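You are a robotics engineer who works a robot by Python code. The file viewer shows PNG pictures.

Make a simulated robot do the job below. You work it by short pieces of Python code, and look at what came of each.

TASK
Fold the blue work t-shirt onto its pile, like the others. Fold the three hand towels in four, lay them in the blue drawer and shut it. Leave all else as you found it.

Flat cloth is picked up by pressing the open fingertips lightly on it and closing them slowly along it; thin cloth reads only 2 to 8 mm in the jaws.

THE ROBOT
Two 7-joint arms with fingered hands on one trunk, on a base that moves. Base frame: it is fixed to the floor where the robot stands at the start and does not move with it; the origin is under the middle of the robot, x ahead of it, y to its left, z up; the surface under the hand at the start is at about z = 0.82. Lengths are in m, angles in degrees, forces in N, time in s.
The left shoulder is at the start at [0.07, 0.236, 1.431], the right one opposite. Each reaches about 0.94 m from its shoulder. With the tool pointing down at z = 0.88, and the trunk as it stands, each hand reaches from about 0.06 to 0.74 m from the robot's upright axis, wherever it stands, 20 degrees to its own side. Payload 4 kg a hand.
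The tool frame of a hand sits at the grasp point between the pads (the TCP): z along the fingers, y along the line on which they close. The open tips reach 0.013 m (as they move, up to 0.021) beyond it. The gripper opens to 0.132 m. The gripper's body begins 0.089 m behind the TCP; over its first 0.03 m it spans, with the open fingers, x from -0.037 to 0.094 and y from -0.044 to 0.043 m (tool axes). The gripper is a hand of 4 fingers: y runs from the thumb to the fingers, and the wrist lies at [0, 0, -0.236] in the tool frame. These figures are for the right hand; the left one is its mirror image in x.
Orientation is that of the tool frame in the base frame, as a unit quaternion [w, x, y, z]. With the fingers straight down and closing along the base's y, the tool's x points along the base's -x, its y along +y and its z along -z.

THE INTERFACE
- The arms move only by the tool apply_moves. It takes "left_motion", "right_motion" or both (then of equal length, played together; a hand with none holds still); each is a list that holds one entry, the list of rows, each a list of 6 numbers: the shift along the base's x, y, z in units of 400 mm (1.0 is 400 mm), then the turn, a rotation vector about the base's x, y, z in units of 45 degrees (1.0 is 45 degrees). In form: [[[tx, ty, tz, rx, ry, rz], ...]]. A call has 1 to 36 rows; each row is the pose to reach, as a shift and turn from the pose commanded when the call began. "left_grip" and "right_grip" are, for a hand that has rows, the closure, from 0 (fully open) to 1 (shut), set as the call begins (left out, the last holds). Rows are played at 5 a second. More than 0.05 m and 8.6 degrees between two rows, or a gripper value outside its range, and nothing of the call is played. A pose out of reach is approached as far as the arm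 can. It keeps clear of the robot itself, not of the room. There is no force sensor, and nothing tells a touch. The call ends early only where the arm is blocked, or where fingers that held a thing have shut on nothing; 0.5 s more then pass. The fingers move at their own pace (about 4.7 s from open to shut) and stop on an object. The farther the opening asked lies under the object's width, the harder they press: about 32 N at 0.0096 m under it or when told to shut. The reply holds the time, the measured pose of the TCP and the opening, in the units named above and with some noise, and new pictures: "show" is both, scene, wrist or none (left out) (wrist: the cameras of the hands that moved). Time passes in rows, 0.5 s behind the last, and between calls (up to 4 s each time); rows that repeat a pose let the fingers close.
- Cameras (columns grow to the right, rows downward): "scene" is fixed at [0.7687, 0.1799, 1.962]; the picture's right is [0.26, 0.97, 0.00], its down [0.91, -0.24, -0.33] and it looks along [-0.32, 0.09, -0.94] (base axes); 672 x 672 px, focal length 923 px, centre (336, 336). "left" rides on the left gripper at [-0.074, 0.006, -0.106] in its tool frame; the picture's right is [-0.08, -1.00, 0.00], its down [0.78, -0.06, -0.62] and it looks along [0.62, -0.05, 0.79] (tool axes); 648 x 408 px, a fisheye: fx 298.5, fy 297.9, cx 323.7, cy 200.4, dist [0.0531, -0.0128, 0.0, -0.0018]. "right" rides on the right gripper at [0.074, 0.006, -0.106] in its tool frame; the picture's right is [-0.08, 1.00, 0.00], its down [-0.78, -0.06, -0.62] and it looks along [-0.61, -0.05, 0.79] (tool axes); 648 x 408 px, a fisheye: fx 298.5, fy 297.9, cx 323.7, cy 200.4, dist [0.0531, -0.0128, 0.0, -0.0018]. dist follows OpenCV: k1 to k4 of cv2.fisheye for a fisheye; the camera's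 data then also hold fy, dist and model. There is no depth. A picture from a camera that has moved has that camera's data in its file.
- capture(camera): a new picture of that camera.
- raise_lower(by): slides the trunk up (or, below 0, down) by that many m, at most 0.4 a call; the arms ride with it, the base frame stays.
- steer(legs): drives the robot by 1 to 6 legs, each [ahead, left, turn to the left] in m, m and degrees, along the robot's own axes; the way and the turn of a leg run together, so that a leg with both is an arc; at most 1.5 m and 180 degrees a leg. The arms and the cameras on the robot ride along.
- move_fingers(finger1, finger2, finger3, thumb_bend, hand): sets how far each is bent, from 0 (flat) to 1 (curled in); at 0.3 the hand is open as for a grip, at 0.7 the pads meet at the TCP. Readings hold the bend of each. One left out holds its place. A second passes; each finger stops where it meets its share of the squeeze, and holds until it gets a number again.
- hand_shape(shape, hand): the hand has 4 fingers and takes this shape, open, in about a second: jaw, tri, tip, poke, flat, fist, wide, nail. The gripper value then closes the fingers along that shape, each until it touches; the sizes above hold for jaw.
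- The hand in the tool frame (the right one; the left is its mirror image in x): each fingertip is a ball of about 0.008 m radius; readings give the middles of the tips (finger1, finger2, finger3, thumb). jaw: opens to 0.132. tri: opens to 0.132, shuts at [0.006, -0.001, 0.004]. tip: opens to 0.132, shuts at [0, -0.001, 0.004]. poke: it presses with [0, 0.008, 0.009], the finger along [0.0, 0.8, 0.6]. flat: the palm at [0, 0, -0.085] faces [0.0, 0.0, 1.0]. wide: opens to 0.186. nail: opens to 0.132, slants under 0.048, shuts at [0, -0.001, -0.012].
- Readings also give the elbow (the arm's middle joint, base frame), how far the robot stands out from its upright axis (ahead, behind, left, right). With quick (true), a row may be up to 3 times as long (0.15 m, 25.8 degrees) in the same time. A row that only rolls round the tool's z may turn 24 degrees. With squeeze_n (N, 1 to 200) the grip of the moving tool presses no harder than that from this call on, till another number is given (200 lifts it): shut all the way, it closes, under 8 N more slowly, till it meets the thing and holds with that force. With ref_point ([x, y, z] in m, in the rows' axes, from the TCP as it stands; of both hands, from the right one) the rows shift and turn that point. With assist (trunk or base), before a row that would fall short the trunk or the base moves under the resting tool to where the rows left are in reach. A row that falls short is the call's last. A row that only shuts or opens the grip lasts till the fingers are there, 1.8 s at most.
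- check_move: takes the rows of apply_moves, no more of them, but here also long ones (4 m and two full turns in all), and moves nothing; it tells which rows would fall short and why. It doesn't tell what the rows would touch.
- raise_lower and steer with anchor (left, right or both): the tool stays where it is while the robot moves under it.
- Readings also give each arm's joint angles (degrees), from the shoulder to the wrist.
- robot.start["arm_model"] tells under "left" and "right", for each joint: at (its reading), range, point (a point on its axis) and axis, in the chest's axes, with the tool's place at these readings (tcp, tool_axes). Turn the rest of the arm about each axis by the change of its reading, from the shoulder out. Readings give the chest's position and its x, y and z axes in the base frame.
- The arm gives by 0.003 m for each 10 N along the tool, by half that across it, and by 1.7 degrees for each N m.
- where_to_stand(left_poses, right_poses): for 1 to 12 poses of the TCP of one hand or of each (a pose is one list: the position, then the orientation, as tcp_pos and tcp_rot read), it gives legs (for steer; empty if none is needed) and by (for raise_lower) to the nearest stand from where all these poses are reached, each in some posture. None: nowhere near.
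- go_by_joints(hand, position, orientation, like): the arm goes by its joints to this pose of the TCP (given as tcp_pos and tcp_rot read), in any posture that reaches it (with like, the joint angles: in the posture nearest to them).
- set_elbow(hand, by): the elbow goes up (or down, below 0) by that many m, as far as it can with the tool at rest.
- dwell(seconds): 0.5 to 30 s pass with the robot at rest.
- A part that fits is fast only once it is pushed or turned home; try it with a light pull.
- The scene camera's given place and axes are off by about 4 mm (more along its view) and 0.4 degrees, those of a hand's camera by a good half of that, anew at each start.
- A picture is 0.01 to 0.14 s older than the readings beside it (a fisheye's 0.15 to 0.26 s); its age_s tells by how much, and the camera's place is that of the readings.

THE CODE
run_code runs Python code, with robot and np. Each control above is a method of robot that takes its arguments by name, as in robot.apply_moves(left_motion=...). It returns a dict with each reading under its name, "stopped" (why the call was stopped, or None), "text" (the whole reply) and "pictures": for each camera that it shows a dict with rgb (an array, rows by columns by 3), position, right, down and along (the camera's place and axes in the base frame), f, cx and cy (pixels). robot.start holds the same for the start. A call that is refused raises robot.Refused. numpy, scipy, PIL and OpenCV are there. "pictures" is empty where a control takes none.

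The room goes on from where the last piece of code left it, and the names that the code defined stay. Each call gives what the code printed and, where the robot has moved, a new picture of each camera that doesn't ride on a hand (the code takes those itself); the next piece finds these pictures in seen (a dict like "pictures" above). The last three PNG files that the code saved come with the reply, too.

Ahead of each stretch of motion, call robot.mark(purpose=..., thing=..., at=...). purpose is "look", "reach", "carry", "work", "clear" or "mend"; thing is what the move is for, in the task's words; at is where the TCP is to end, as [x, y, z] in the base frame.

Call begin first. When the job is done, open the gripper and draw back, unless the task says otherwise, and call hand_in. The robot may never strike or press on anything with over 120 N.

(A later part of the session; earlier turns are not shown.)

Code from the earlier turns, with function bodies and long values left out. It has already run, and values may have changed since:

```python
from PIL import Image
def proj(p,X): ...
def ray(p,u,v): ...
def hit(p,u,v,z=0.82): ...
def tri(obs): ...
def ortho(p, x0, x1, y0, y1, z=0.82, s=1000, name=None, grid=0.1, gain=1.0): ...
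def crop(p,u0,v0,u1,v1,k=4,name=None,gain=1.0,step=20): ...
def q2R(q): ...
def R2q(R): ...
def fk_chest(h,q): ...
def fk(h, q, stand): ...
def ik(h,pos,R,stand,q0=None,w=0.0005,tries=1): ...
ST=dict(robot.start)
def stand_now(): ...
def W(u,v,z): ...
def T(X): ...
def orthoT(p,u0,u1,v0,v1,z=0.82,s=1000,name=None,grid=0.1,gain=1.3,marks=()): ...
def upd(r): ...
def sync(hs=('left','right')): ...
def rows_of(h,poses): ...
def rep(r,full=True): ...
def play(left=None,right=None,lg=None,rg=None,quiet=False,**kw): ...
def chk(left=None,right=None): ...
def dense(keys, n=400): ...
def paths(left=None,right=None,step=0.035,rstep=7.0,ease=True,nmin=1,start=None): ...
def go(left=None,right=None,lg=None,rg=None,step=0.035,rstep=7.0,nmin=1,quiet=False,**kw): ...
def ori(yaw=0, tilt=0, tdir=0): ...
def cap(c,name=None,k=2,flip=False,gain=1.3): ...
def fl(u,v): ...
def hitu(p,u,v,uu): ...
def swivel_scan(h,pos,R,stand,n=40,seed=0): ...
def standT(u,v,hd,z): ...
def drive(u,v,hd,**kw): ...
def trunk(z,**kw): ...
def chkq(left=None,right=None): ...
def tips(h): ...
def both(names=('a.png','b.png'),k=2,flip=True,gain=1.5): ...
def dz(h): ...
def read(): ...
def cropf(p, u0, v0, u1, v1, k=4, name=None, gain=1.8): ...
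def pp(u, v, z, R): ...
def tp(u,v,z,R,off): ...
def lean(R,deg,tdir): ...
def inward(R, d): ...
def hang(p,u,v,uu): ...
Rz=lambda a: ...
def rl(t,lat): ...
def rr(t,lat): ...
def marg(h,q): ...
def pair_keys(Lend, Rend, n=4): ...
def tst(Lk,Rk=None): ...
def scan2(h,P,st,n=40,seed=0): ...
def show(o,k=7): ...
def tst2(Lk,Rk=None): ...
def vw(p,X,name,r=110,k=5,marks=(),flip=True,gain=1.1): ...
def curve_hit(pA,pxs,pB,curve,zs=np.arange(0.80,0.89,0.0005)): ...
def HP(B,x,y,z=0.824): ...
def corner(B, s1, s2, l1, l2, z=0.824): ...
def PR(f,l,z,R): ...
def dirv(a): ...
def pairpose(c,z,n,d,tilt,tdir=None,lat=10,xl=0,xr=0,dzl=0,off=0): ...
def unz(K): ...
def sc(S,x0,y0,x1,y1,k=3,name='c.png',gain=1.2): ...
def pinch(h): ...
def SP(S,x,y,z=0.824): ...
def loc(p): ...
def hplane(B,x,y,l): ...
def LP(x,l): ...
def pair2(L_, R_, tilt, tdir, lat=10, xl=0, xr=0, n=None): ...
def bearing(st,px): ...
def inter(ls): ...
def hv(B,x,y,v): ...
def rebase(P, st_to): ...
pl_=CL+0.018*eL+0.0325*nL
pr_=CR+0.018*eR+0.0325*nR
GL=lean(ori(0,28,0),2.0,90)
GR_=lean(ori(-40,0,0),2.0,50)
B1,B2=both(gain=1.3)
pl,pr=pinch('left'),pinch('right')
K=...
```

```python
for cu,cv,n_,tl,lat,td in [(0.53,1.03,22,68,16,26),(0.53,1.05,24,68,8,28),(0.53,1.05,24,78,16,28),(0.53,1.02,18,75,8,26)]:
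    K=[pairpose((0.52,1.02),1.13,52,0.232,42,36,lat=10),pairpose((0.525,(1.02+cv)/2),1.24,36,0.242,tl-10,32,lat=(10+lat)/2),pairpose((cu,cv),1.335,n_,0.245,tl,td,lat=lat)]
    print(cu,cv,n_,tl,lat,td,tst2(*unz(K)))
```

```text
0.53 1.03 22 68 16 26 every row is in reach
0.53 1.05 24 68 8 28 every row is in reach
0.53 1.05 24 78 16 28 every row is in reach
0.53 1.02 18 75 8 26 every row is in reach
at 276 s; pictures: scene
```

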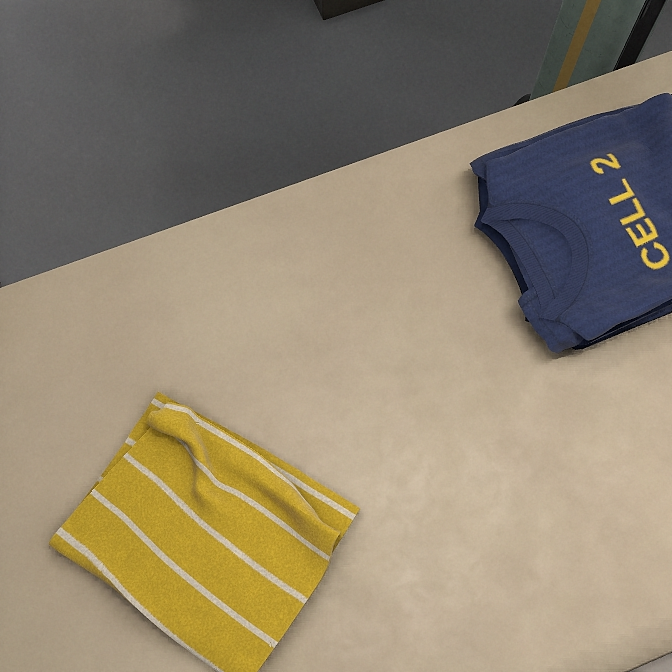

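```python
K=[pairpose((0.52,1.01),1.13,52,0.232,42,36,lat=10),pairpose((0.525,1.015),1.24,34,0.242,60,32,lat=10),pairpose((0.53,1.02),1.335,18,0.245,70,26,lat=10)]
s=tst2(*unz(K)); print(s)
if 'every' in s:
    r=go(*unz(K),step=0.03)
    B1,B2=both(gain=1.3)
```

```text
every row is in reach
t=281.7 stopped=None
 L uvz=[0.4863 1.1349 1.3382] err_mm=[-1.3 -0.4  1.4] 0.3deg w=0.0 q=[64.1, 32.6, -55.9, 117.0, -54.7, -66.4, 107.6] elb=[0.04 1.3  1.34]
 R uvz=[0.5624 0.9    1.3375] err_mm=[-1.6 -0.6  0.9] 0.1deg w=0.0013 q=[40.6, 54.3, -32.2, 132.4, -46.1, -58.0, 111.4] elb=[0.35 0.44 1.31]
 base=[-0.0046, 0.9434, 34.5] chest z=1.4605 out=[0.72, 0.29, 0.48, 0.59]
at 283 s; pictures: scene, a.png, b.png
```

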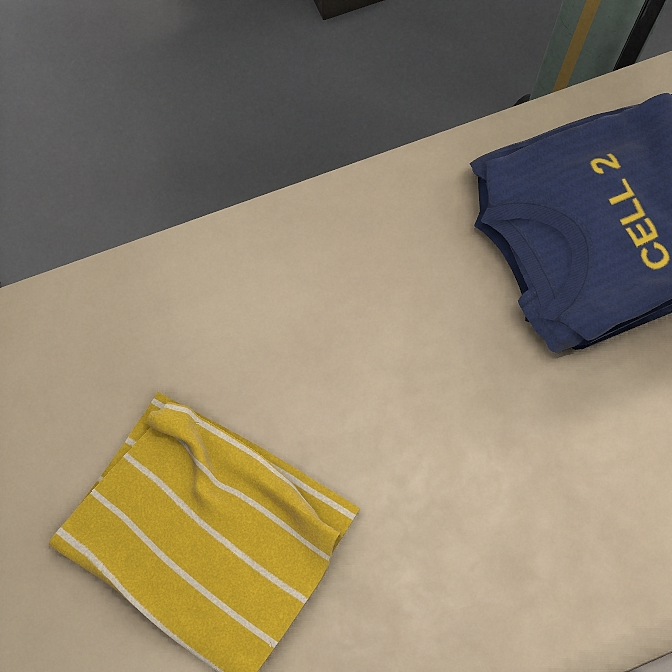

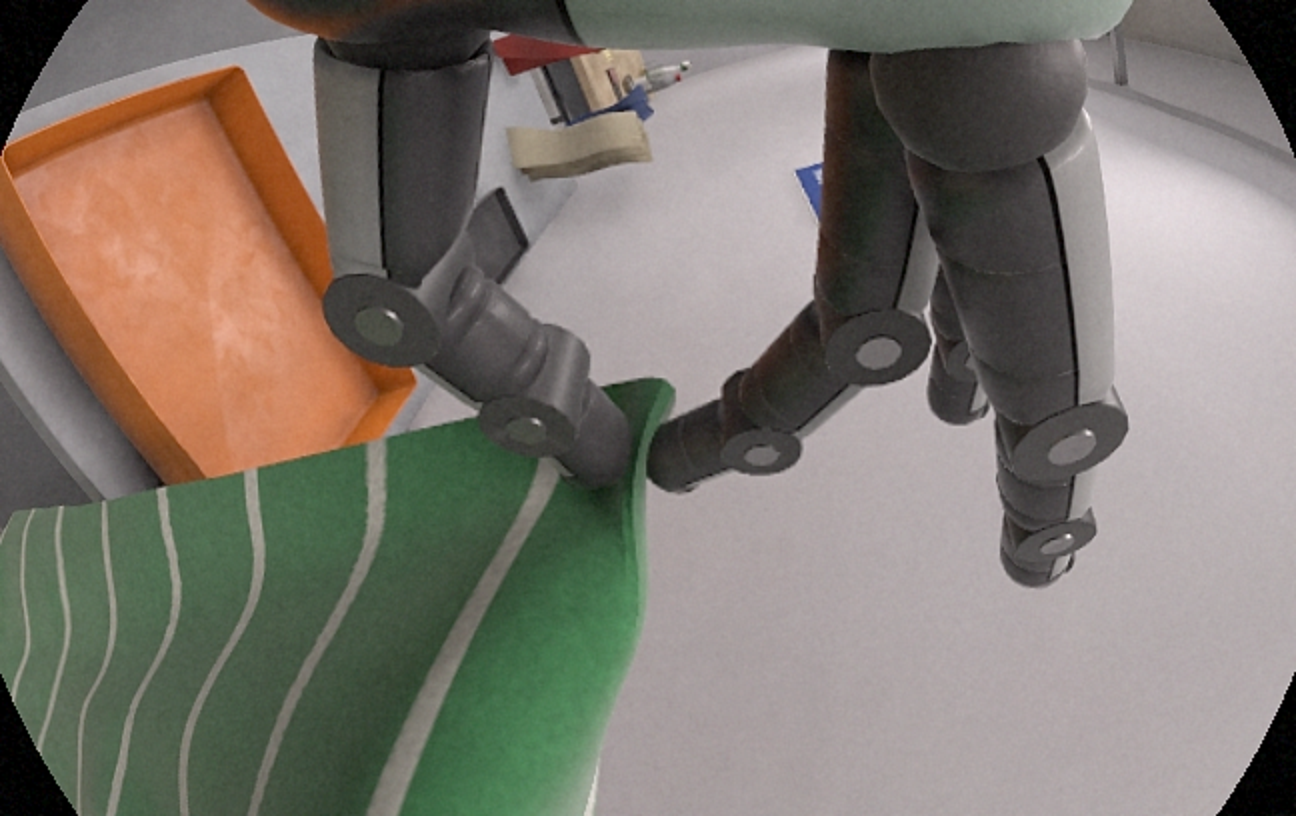

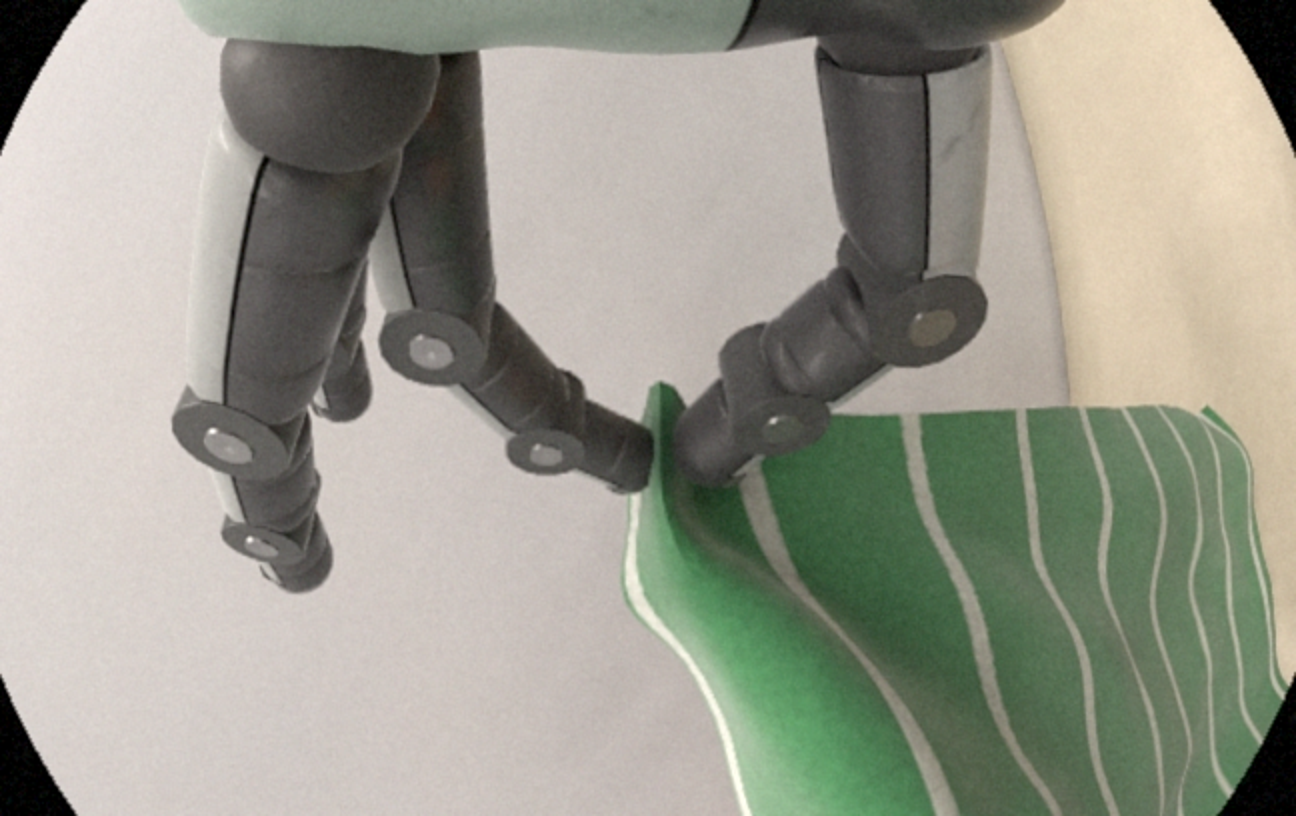

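```python
drive(-0.15,0.485,-42)
B1,B2=both(gain=1.3)
```

```text
t=289.9 stopped=None
 L uvz=[0.3773 0.0721 1.3376] err_mm=[0. 0. 0.] 0.0deg w=0.0003 q=[64.1, 32.6, -55.9, 116.9, -54.7, -66.4, 107.6] elb=[0.38 0.55 1.34]
 R uvz=[ 0.1818 -0.0785  1.3375] err_mm=[0. 0. 0.] 0.0deg w=0.0013 q=[40.6, 54.2, -32.3, 132.3, -46.0, -58.1, 111.3] elb=[-0.32 -0.04  1.31]
 base=[-0.0381, 0.6522, -35.7] chest z=1.4604 out=[0.72, 0.29, 0.48, 0.59]
 leg [-2.90e-02 -3.18e-01 -6.97e+01] stand uv [-0.154  0.493  0.   ] -42.5
at 291 s; pictures: scene, a.png, b.png
```

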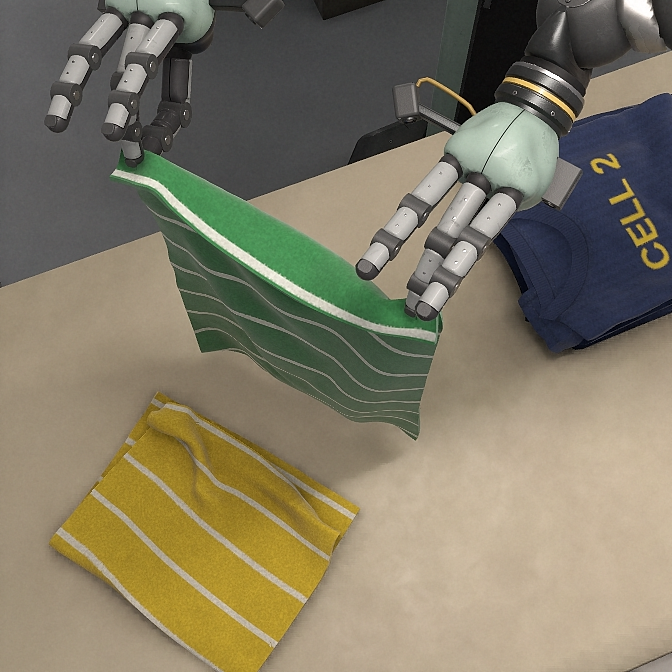

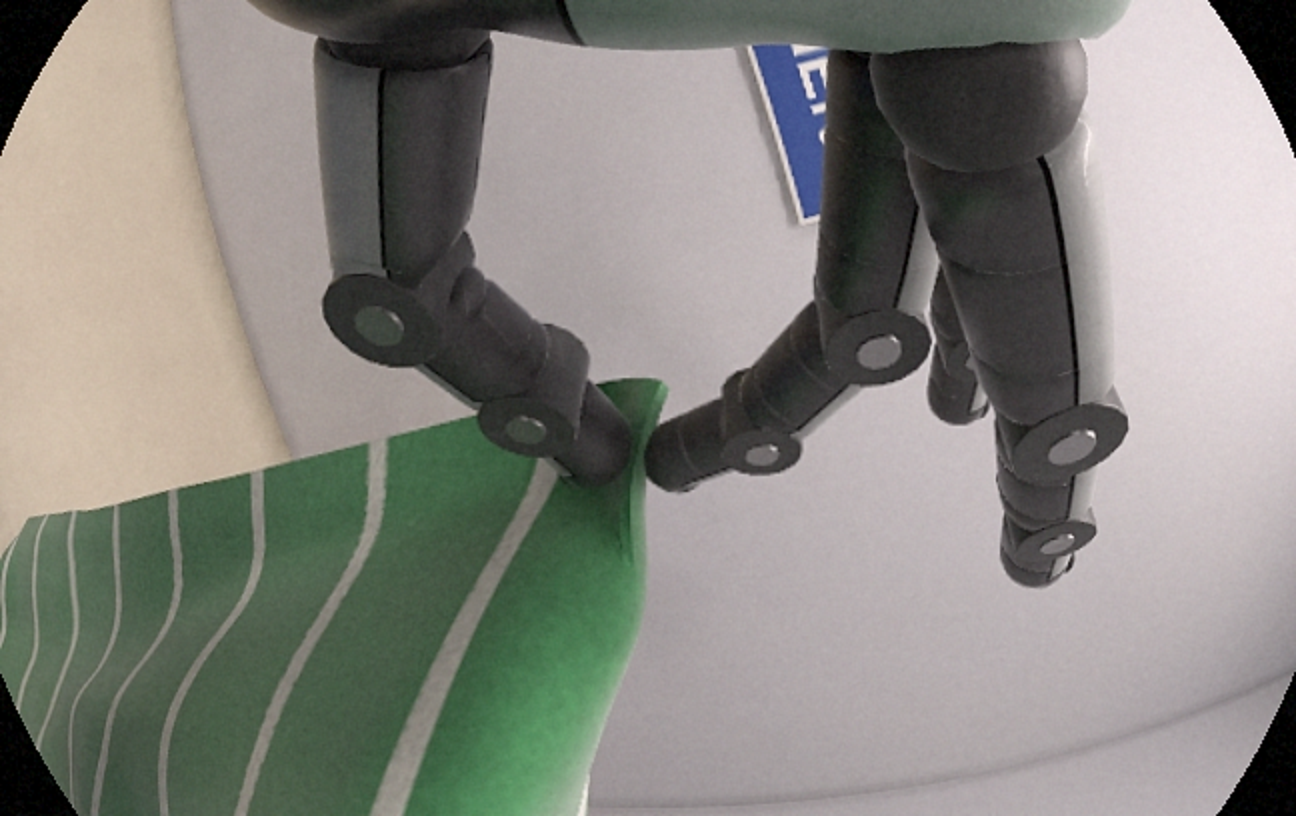

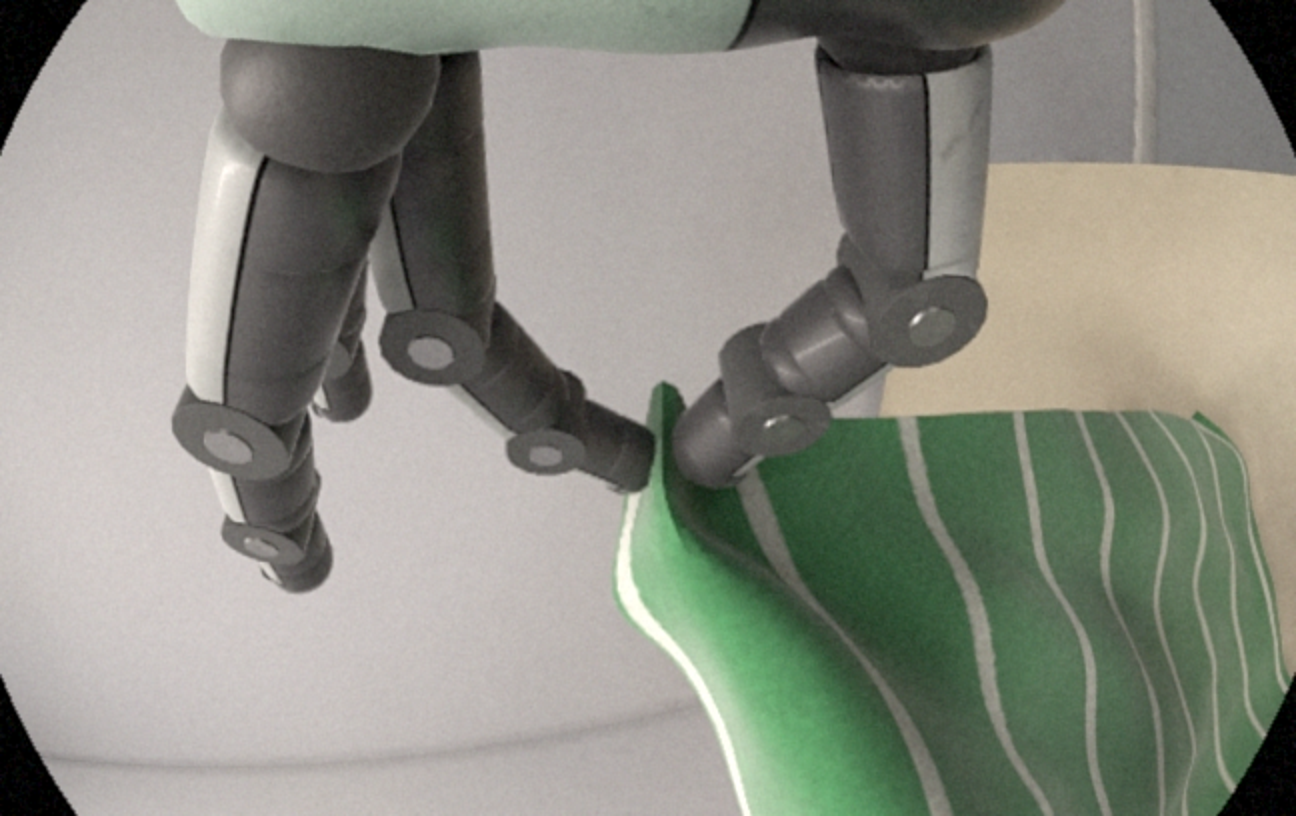

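```python
S=cap('scene')
for z in (0.86,0.88): print(z,SP(S,202,352,z),SP(S,417,440,z))
X,e=tri([(S,202,352),(B2,*fl(1195,413))]); print(T(X),e)
pl,pr=pinch('left'),pinch('right'); c0=((pl+pr)/2)[:2]; n1=np.degrees(np.arctan2(*(pl-pr)[1::-1]))-90; print(c0,n1,np.linalg.norm(pl-pr))
nv=dirv(n1)
robot.mark(purpose='work',thing='green hand towel',at=[float(x) for x in W(*(c0-0.06*nv),0.85)])
K=[pairpose(c0+0.008*nv,1.285,n1,0.248,66,-46,lat=10),pairpose(c0-0.112*nv,1.175,n1,0.25,54,-46,lat=10),pairpose(c0-0.235*nv,1.062,n1,0.25,42,-46,lat=10)]
s=tst2(*unz(K)); print(s)
if 'every' in s:
    r=go(*unz(K),step=0.025)
    B1,B2=both(gain=1.3)
```

```text
0.86 [ 0.18644785 -0.10490341] [0.39028458 0.10101313]
0.88 [ 0.19370614 -0.10451724] [0.39384347 0.09766216]
[ 0.1876792  -0.09876875  0.85949944] [array([-5.3, -0.9]), array([-2.9, -2.9])]
[ 0.28284872 -0.00640261] -52.429167058098415 0.24505972091148714
every row is in reach
t=297.2 stopped=None
 L uvz=[0.2355 0.2579 1.0664] err_mm=[-1.5 -1.1  0.7] 0.1deg w=0.0003 q=[39.4, 48.5, -73.2, 134.7, -42.6, -69.8, 112.8] elb=[0.34 0.68 1.27]
 R uvz=[0.036  0.1048 1.0657] err_mm=[-1.6 -0.7  0.1] 0.2deg w=0.001 q=[10.6, 53.9, -77.2, 142.6, 59.7, -65.1, 30.7] elb=[-0.4   0.04  1.24]
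 base=[-0.0381, 0.6522, -35.7] chest z=1.4605 out=[0.52, 0.29, 0.55, 0.57]
at 298 s; pictures: scene, a.png, b.png
```

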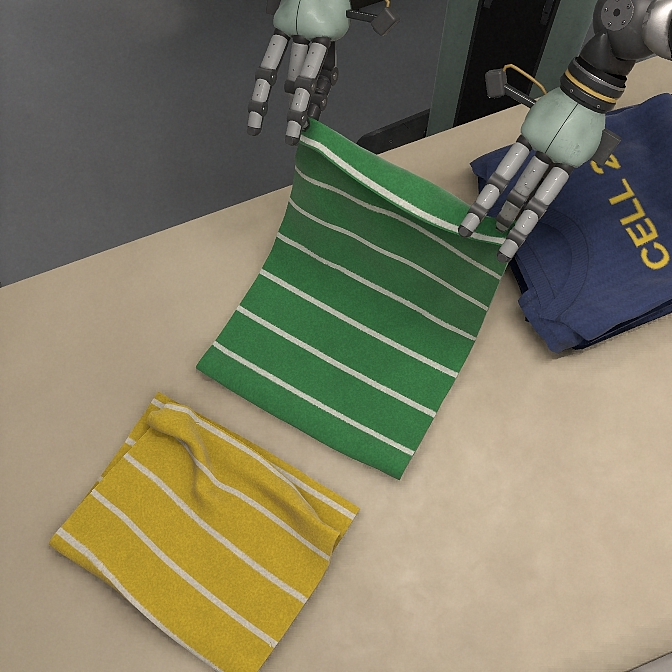

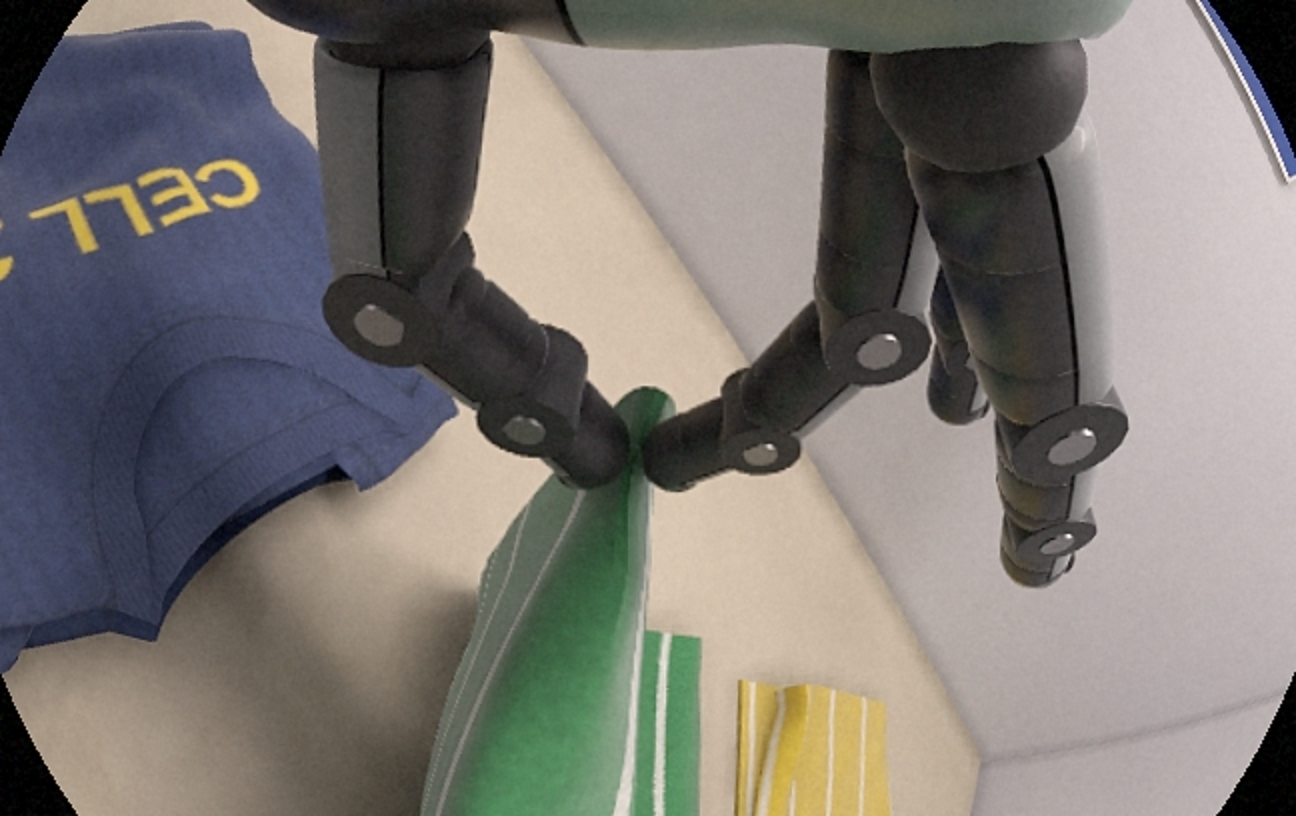

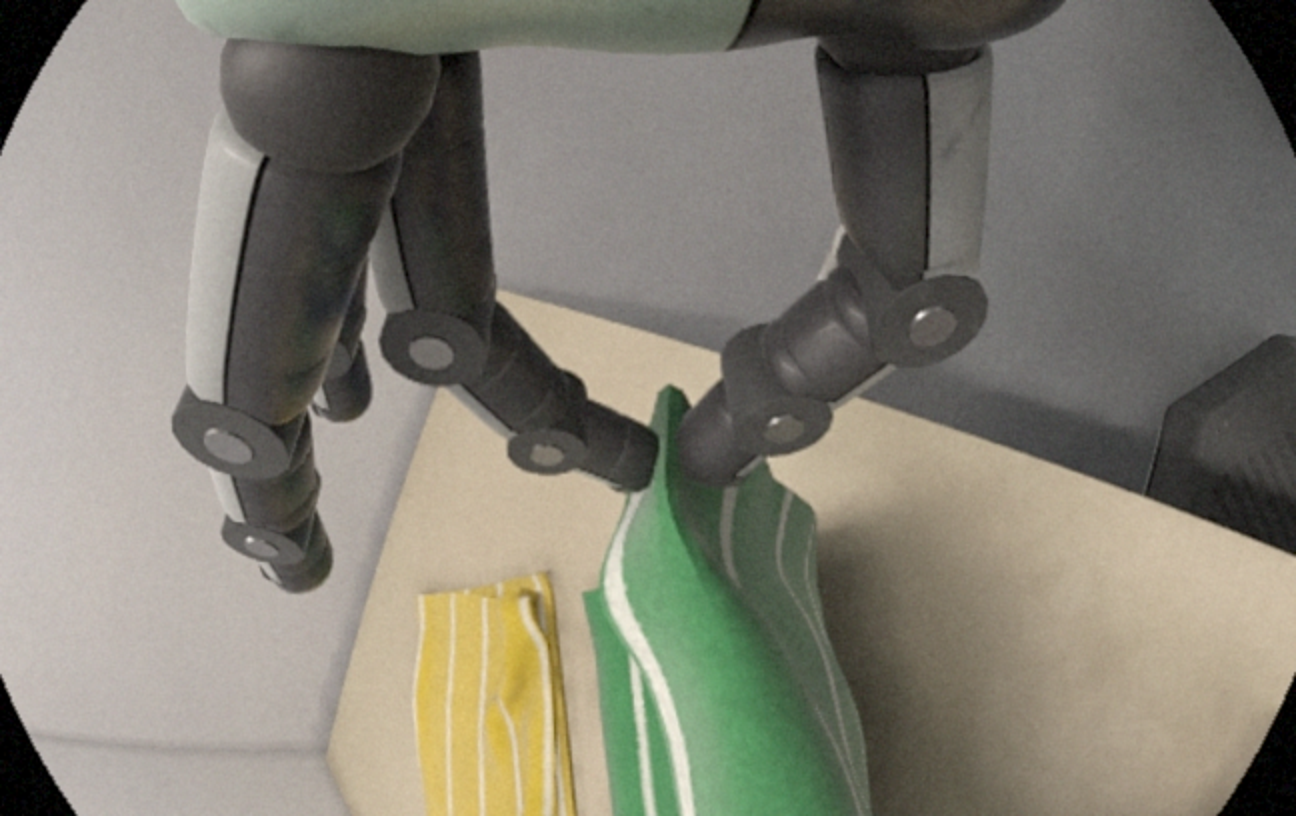

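```python
S=cap('scene'); bk=sc(S,170,280,470,500,k=4,gain=1.5)
B1,B2=both(gain=1.5)
Image.open('a.png').crop((600,590,800,816)).resize((800,904),Image.BICUBIC).save('a.png')
Image.open('b.png').crop((520,550,720,776)).resize((800,904),Image.BICUBIC).save('b.png')
print([SP(S,*p).round(3) for p in [(197,367),(215,343),(238,308),(402,480),(414,454),(435,414)]])
```

```text
[array([ 0.19 , -0.118]), array([ 0.168, -0.086]), array([ 0.133, -0.041]), array([0.423, 0.07 ]), array([0.399, 0.096]), array([0.362, 0.142])]
at 298 s; pictures: c.png, a.png, b.png
```

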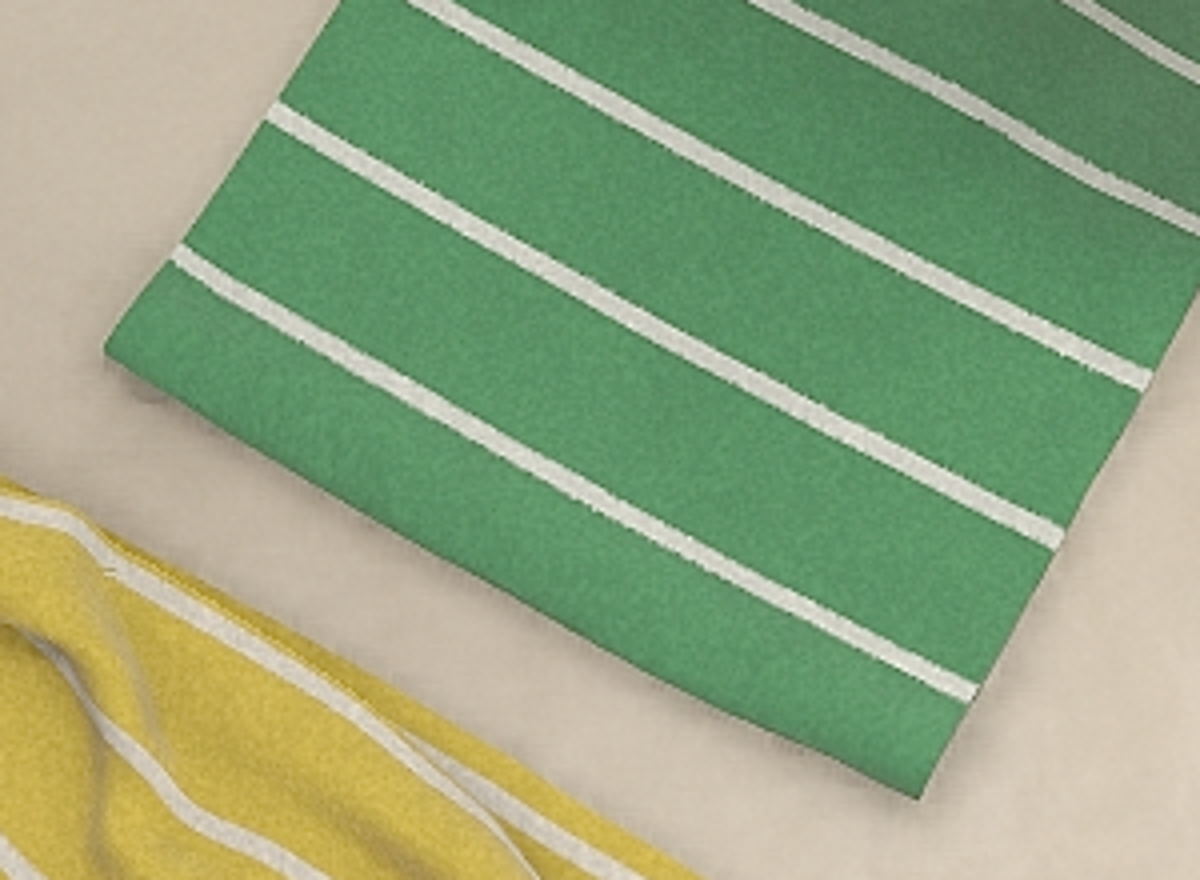

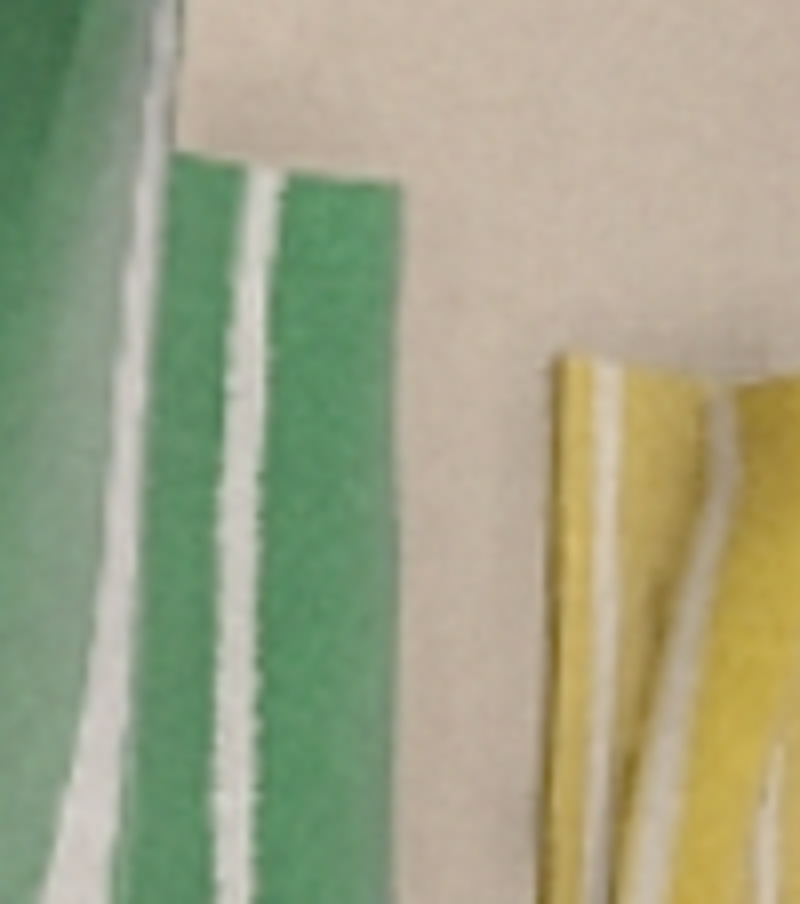

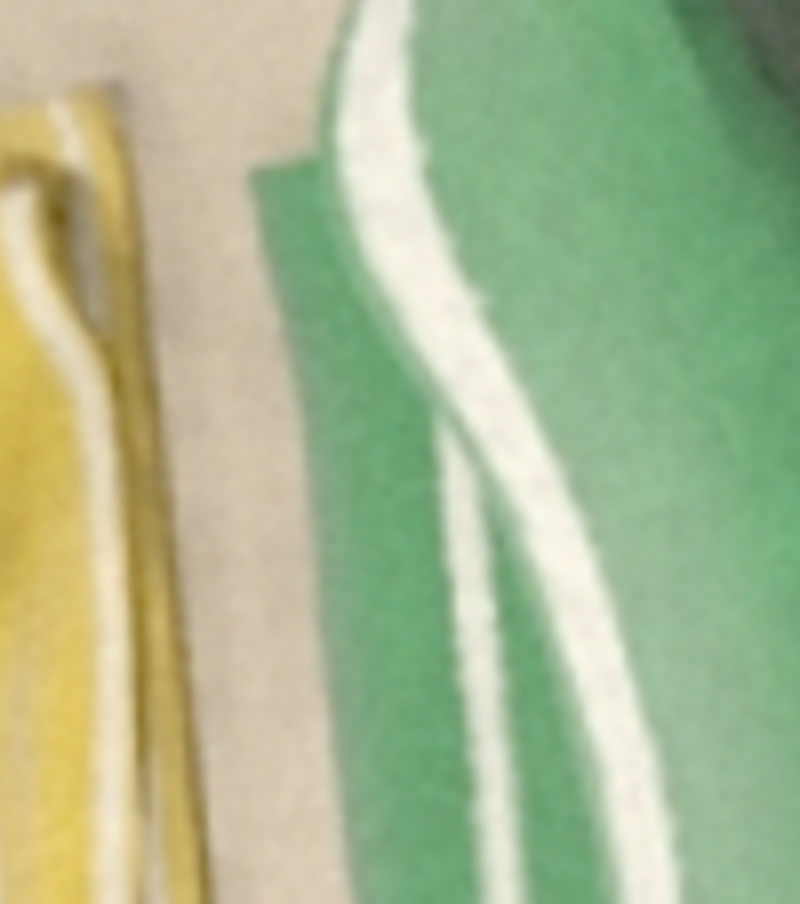

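```python
robot.mark(purpose='mend',thing='green hand towel',at=[float(x) for x in W(*(c0+0.05*nv),1.32)])
K=[pairpose(c0-0.10*nv,1.19,n1,0.25,55,-46,lat=10),pairpose(c0+0.025*nv,1.295,n1,0.25,66,-46,lat=10),pairpose(c0+0.055*nv,1.325,n1,0.25,68,-46,lat=10)]
K2=[pairpose(c0+0.015*nv,1.298,n1,0.25,66,-46,lat=10),pairpose(c0-0.055*nv,1.262,n1,0.25,60,-46,lat=10),pairpose(c0-0.16*nv,1.165,n1,0.25,49,-46,lat=10),pairpose(c0-0.248*nv,1.062,n1,0.25,36,-46,lat=10)]
s=tst2(*unz(K)); print(s)
if 'every' in s:
    r=go(*unz(K),step=0.032)
    print(tst2(*unz(K2)))
    S=cap('scene'); bk=sc(S,170,280,470,520,k=4,gain=1.5)
```

```text
every row is in reach
t=301.7 stopped=None
 L uvz=[0.4111 0.0291 1.3265] err_mm=[-1.8 -1.  -0.4] 0.0deg w=0.0003 q=[66.3, 31.2, -59.2, 105.8, -42.1, -58.4, 96.6] elb=[0.38 0.54 1.35]
 R uvz=[ 0.2122 -0.1248  1.3263] err_mm=[-1.3 -1.3 -0.5] 0.2deg w=0.001 q=[43.1, 49.4, -33.0, 121.4, -43.6, -55.5, 102.9] elb=[-0.29 -0.04  1.3 ]
 base=[-0.0381, 0.6522, -35.7] chest z=1.4593 out=[0.78, 0.29, 0.47, 0.57]
right hand would fall short: row 8, 9, 10, 11, 12, 13 (row 8: joint 4, 5 at its end (1 is at the shoulder); short by 0.023 m and 2.0 degrees)
at 302 s; pictures: scene, c.png
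```

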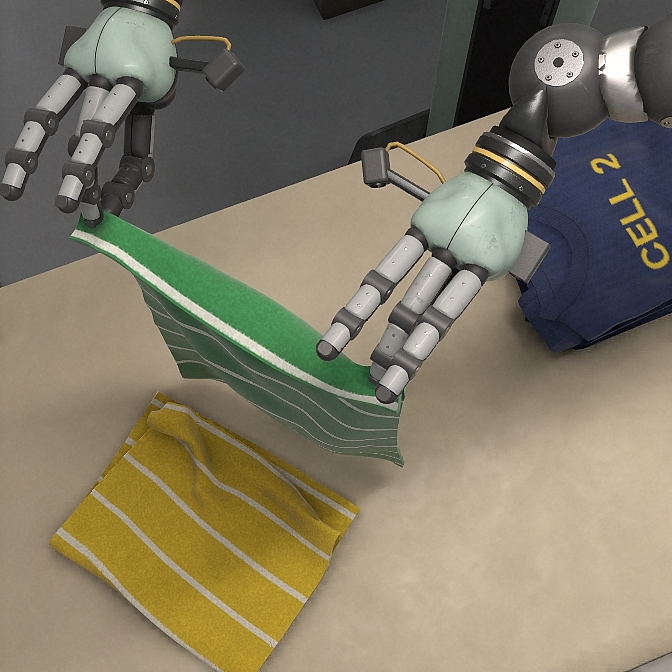

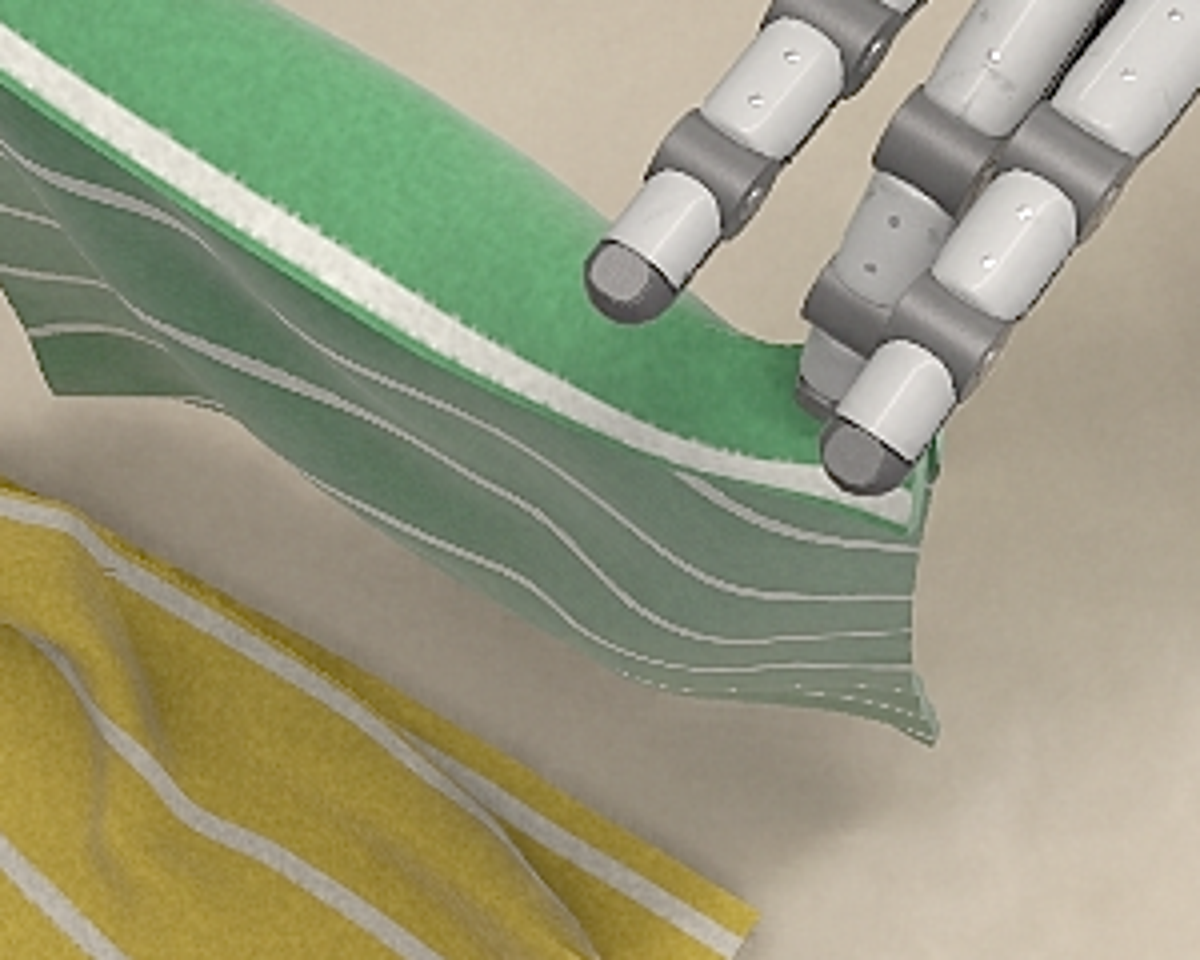

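```python
B1,B2=both(gain=1.4); S=cap('scene')
for tl,lat,x_ in [(42,10,0.235),(44,14,0.24),(42,18,0.245),(46,18,0.245)]:
    K2=[pairpose(c0+0.015*nv,1.298,n1,0.25,66,-46,lat=10),pairpose(c0-0.05*nv,1.26,n1,0.25,63,-46,lat=lat),pairpose(c0-0.15*nv,1.16,n1,0.25,tl+11,-46,lat=lat),pairpose(c0-x_*nv,1.062,n1,0.25,tl,-46,lat=lat)]
    print(tl,lat,x_,tst2(*unz(K2)))
```

```text
42 10 0.235 right hand would fall short: row 9, 10 (row 9: joint 4 at its end (1 is at the shoulder); short by 0.03 m and 2.0 degrees)
44 14 0.24 every row is in reach
42 18 0.245 every row is in reach
46 18 0.245 every row is in reach
at 306 s; pictures: scene, a.png, b.png
```

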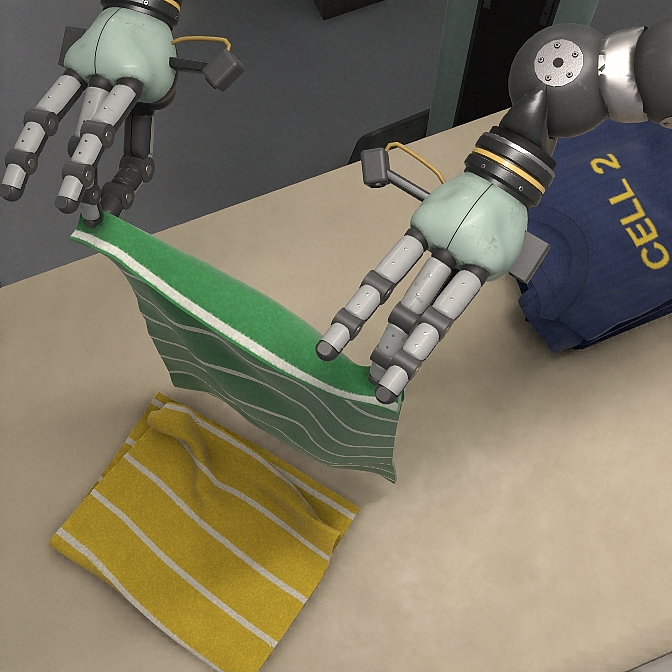

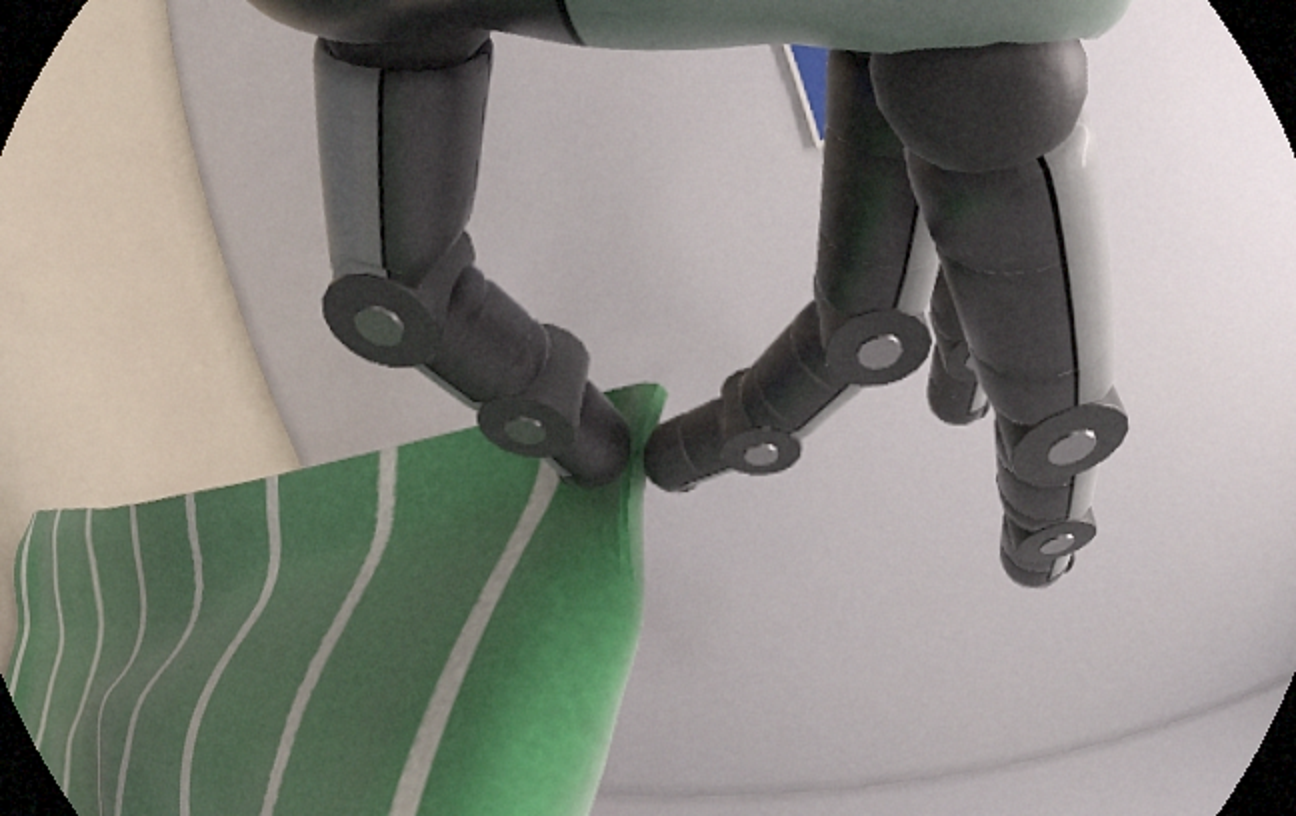

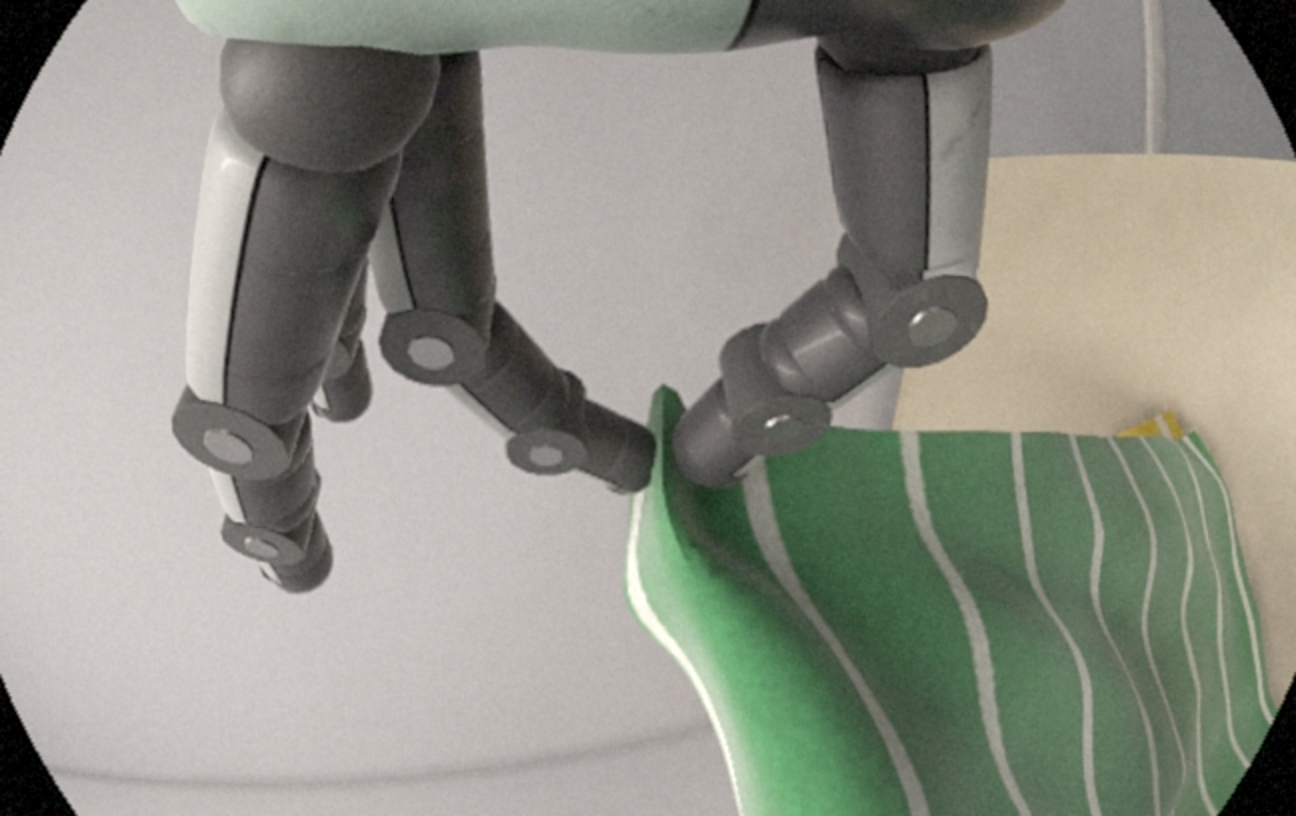

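```python
robot.mark(purpose='work',thing='green hand towel',at=[float(x) for x in W(*(c0-0.06*nv),0.85)])
K2=[pairpose(c0+0.03*nv,1.295,n1,0.25,66,-46,lat=12),pairpose(c0-0.04*nv,1.276,n1,0.25,64,-46,lat=17),pairpose(c0-0.095*nv,1.228,n1,0.25,60,-46,lat=18),pairpose(c0-0.17*nv,1.145,n1,0.25,52,-46,lat=18),pairpose(c0-0.245*nv,1.066,n1,0.25,44,-46,lat=18)]
o=paths(*unz(K2),step=0.022); s=chkq(o['left'],o['right']); print(s)
if 'every' in s:
    r=go(*unz(K2),step=0.022)
    B1,B2=both(gain=1.3); S=cap('scene'); bk=sc(S,150,100,550,500,k=3,gain=1.5)
```

```text
right hand would fall short: row 15, 16, 17, 18, 19, 20 (row 15: the arm would meet the robot's body; short by 0.021 m and 2.0 degrees; another posture of the arm reaches the last pose; with assist the robot looks for a place from which the rows are in reach)
at 306 s; pictures: scene
```

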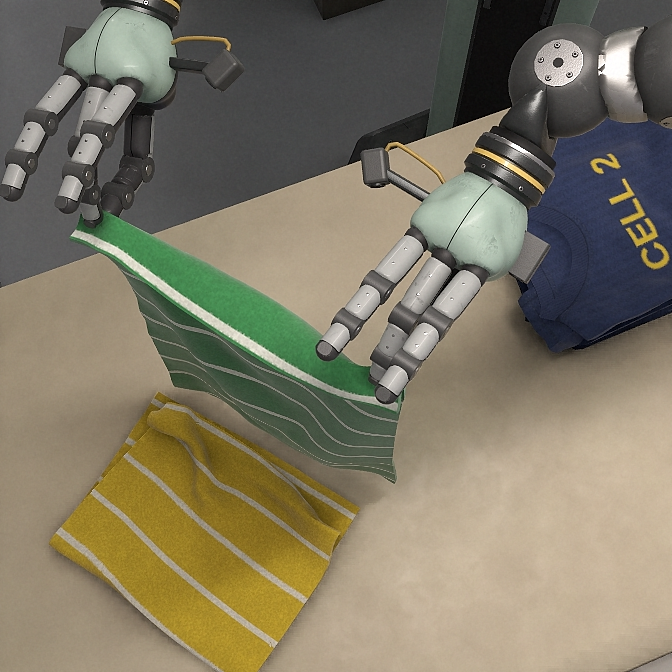

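```python
good=None
for lat,t0,t1,td in [(14,62,44,-46),(14,60,42,-40),(22,62,42,-46),(18,58,40,-40),(12,60,44,-36),(18,66,50,-40),(25,60,40,-50)]:
    K2=[pairpose(c0+0.03*nv,1.295,n1,0.25,66,-46,lat=12),pairpose(c0-0.035*nv,1.275,n1,0.25,t0,td,lat=lat),pairpose(c0-0.085*nv,1.228,n1,0.25,t0*.75+t1*.25,td,lat=lat),pairpose(c0-0.163*nv,1.145,n1,0.25,t0*.35+t1*.65,td,lat=lat),pairpose(c0-0.24*nv,1.066,n1,0.25,t1,td,lat=lat)]
    o=paths(*unz(K2),step=0.022); s=chkq(o['left'],o['right']); print(lat,t0,t1,td,s[:150])
    if 'every' in s and good is None: good=K2
```

```text
14 62 44 -46 right hand would fall short: row 15, 16, 17, 18, 19, 20 (row 15: the arm would meet the robot's body; short by 0.01 m and 1.0 degrees; another posture
14 60 42 -40 every row is in reach
22 62 42 -46 every row is in reach
18 58 40 -40 every row is in reach
12 60 44 -36 every row is in reach
18 66 50 -40 every row is in reach
25 60 40 -50 every row is in reach
at 306 s; pictures: scene
```

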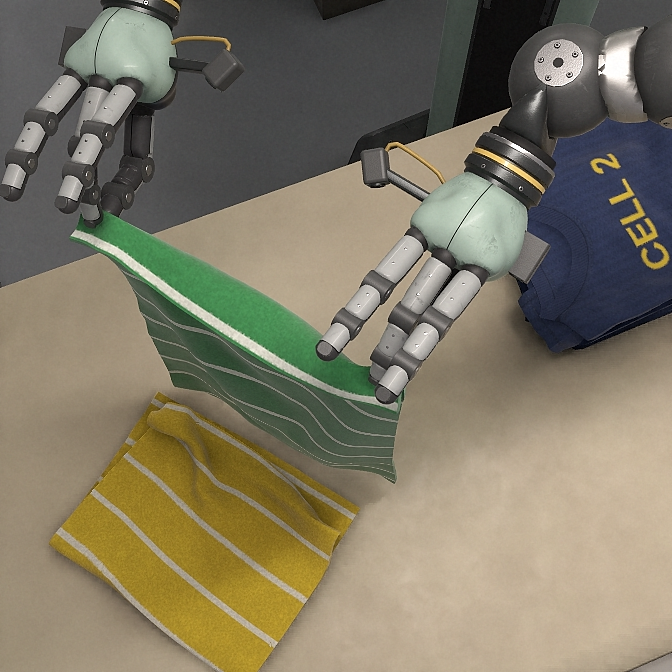

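```python
lat,t0,t1,td=18,60,42,-41
K2=[pairpose(c0+0.03*nv,1.295,n1,0.25,66,-46,lat=12),pairpose(c0-0.035*nv,1.275,n1,0.25,t0,td,lat=lat),pairpose(c0-0.085*nv,1.228,n1,0.25,t0*.75+t1*.25,td,lat=lat),pairpose(c0-0.163*nv,1.145,n1,0.25,t0*.35+t1*.65,td,lat=lat),pairpose(c0-0.24*nv,1.066,n1,0.25,t1,td,lat=lat)]
o=paths(*unz(K2),step=0.022); s=chkq(o['left'],o['right']); print(s)
if 'every' not in s: K2=good
r=go(*unz(K2),step=0.022)
B1,B2=both(gain=1.3); S=cap('scene'); bk=sc(S,150,100,550,500,k=3,gain=1.5)
```

```text
every row is in reach
t=310.1 stopped=None
 L uvz=[0.2342 0.2622 1.0698] err_mm=[-0.2 -0.9  0.1] 0.3deg w=0.0003 q=[32.7, 52.5, -66.3, 136.0, -36.8, -62.3, 102.5] elb=[0.33 0.72 1.27]
 R uvz=[0.0324 0.1078 1.0693] err_mm=[-1.5 -0.9 -0. ] 0.3deg w=0.001 q=[-15.1, 63.9, -38.9, 142.7, 7.3, -47.5, 72.5] elb=[-0.48  0.06  1.29]
 base=[-0.0381, 0.6522, -35.7] chest z=1.4604 out=[0.52, 0.29, 0.57, 0.62]
at 311 s; pictures: scene, a.png, b.png, c.png
```

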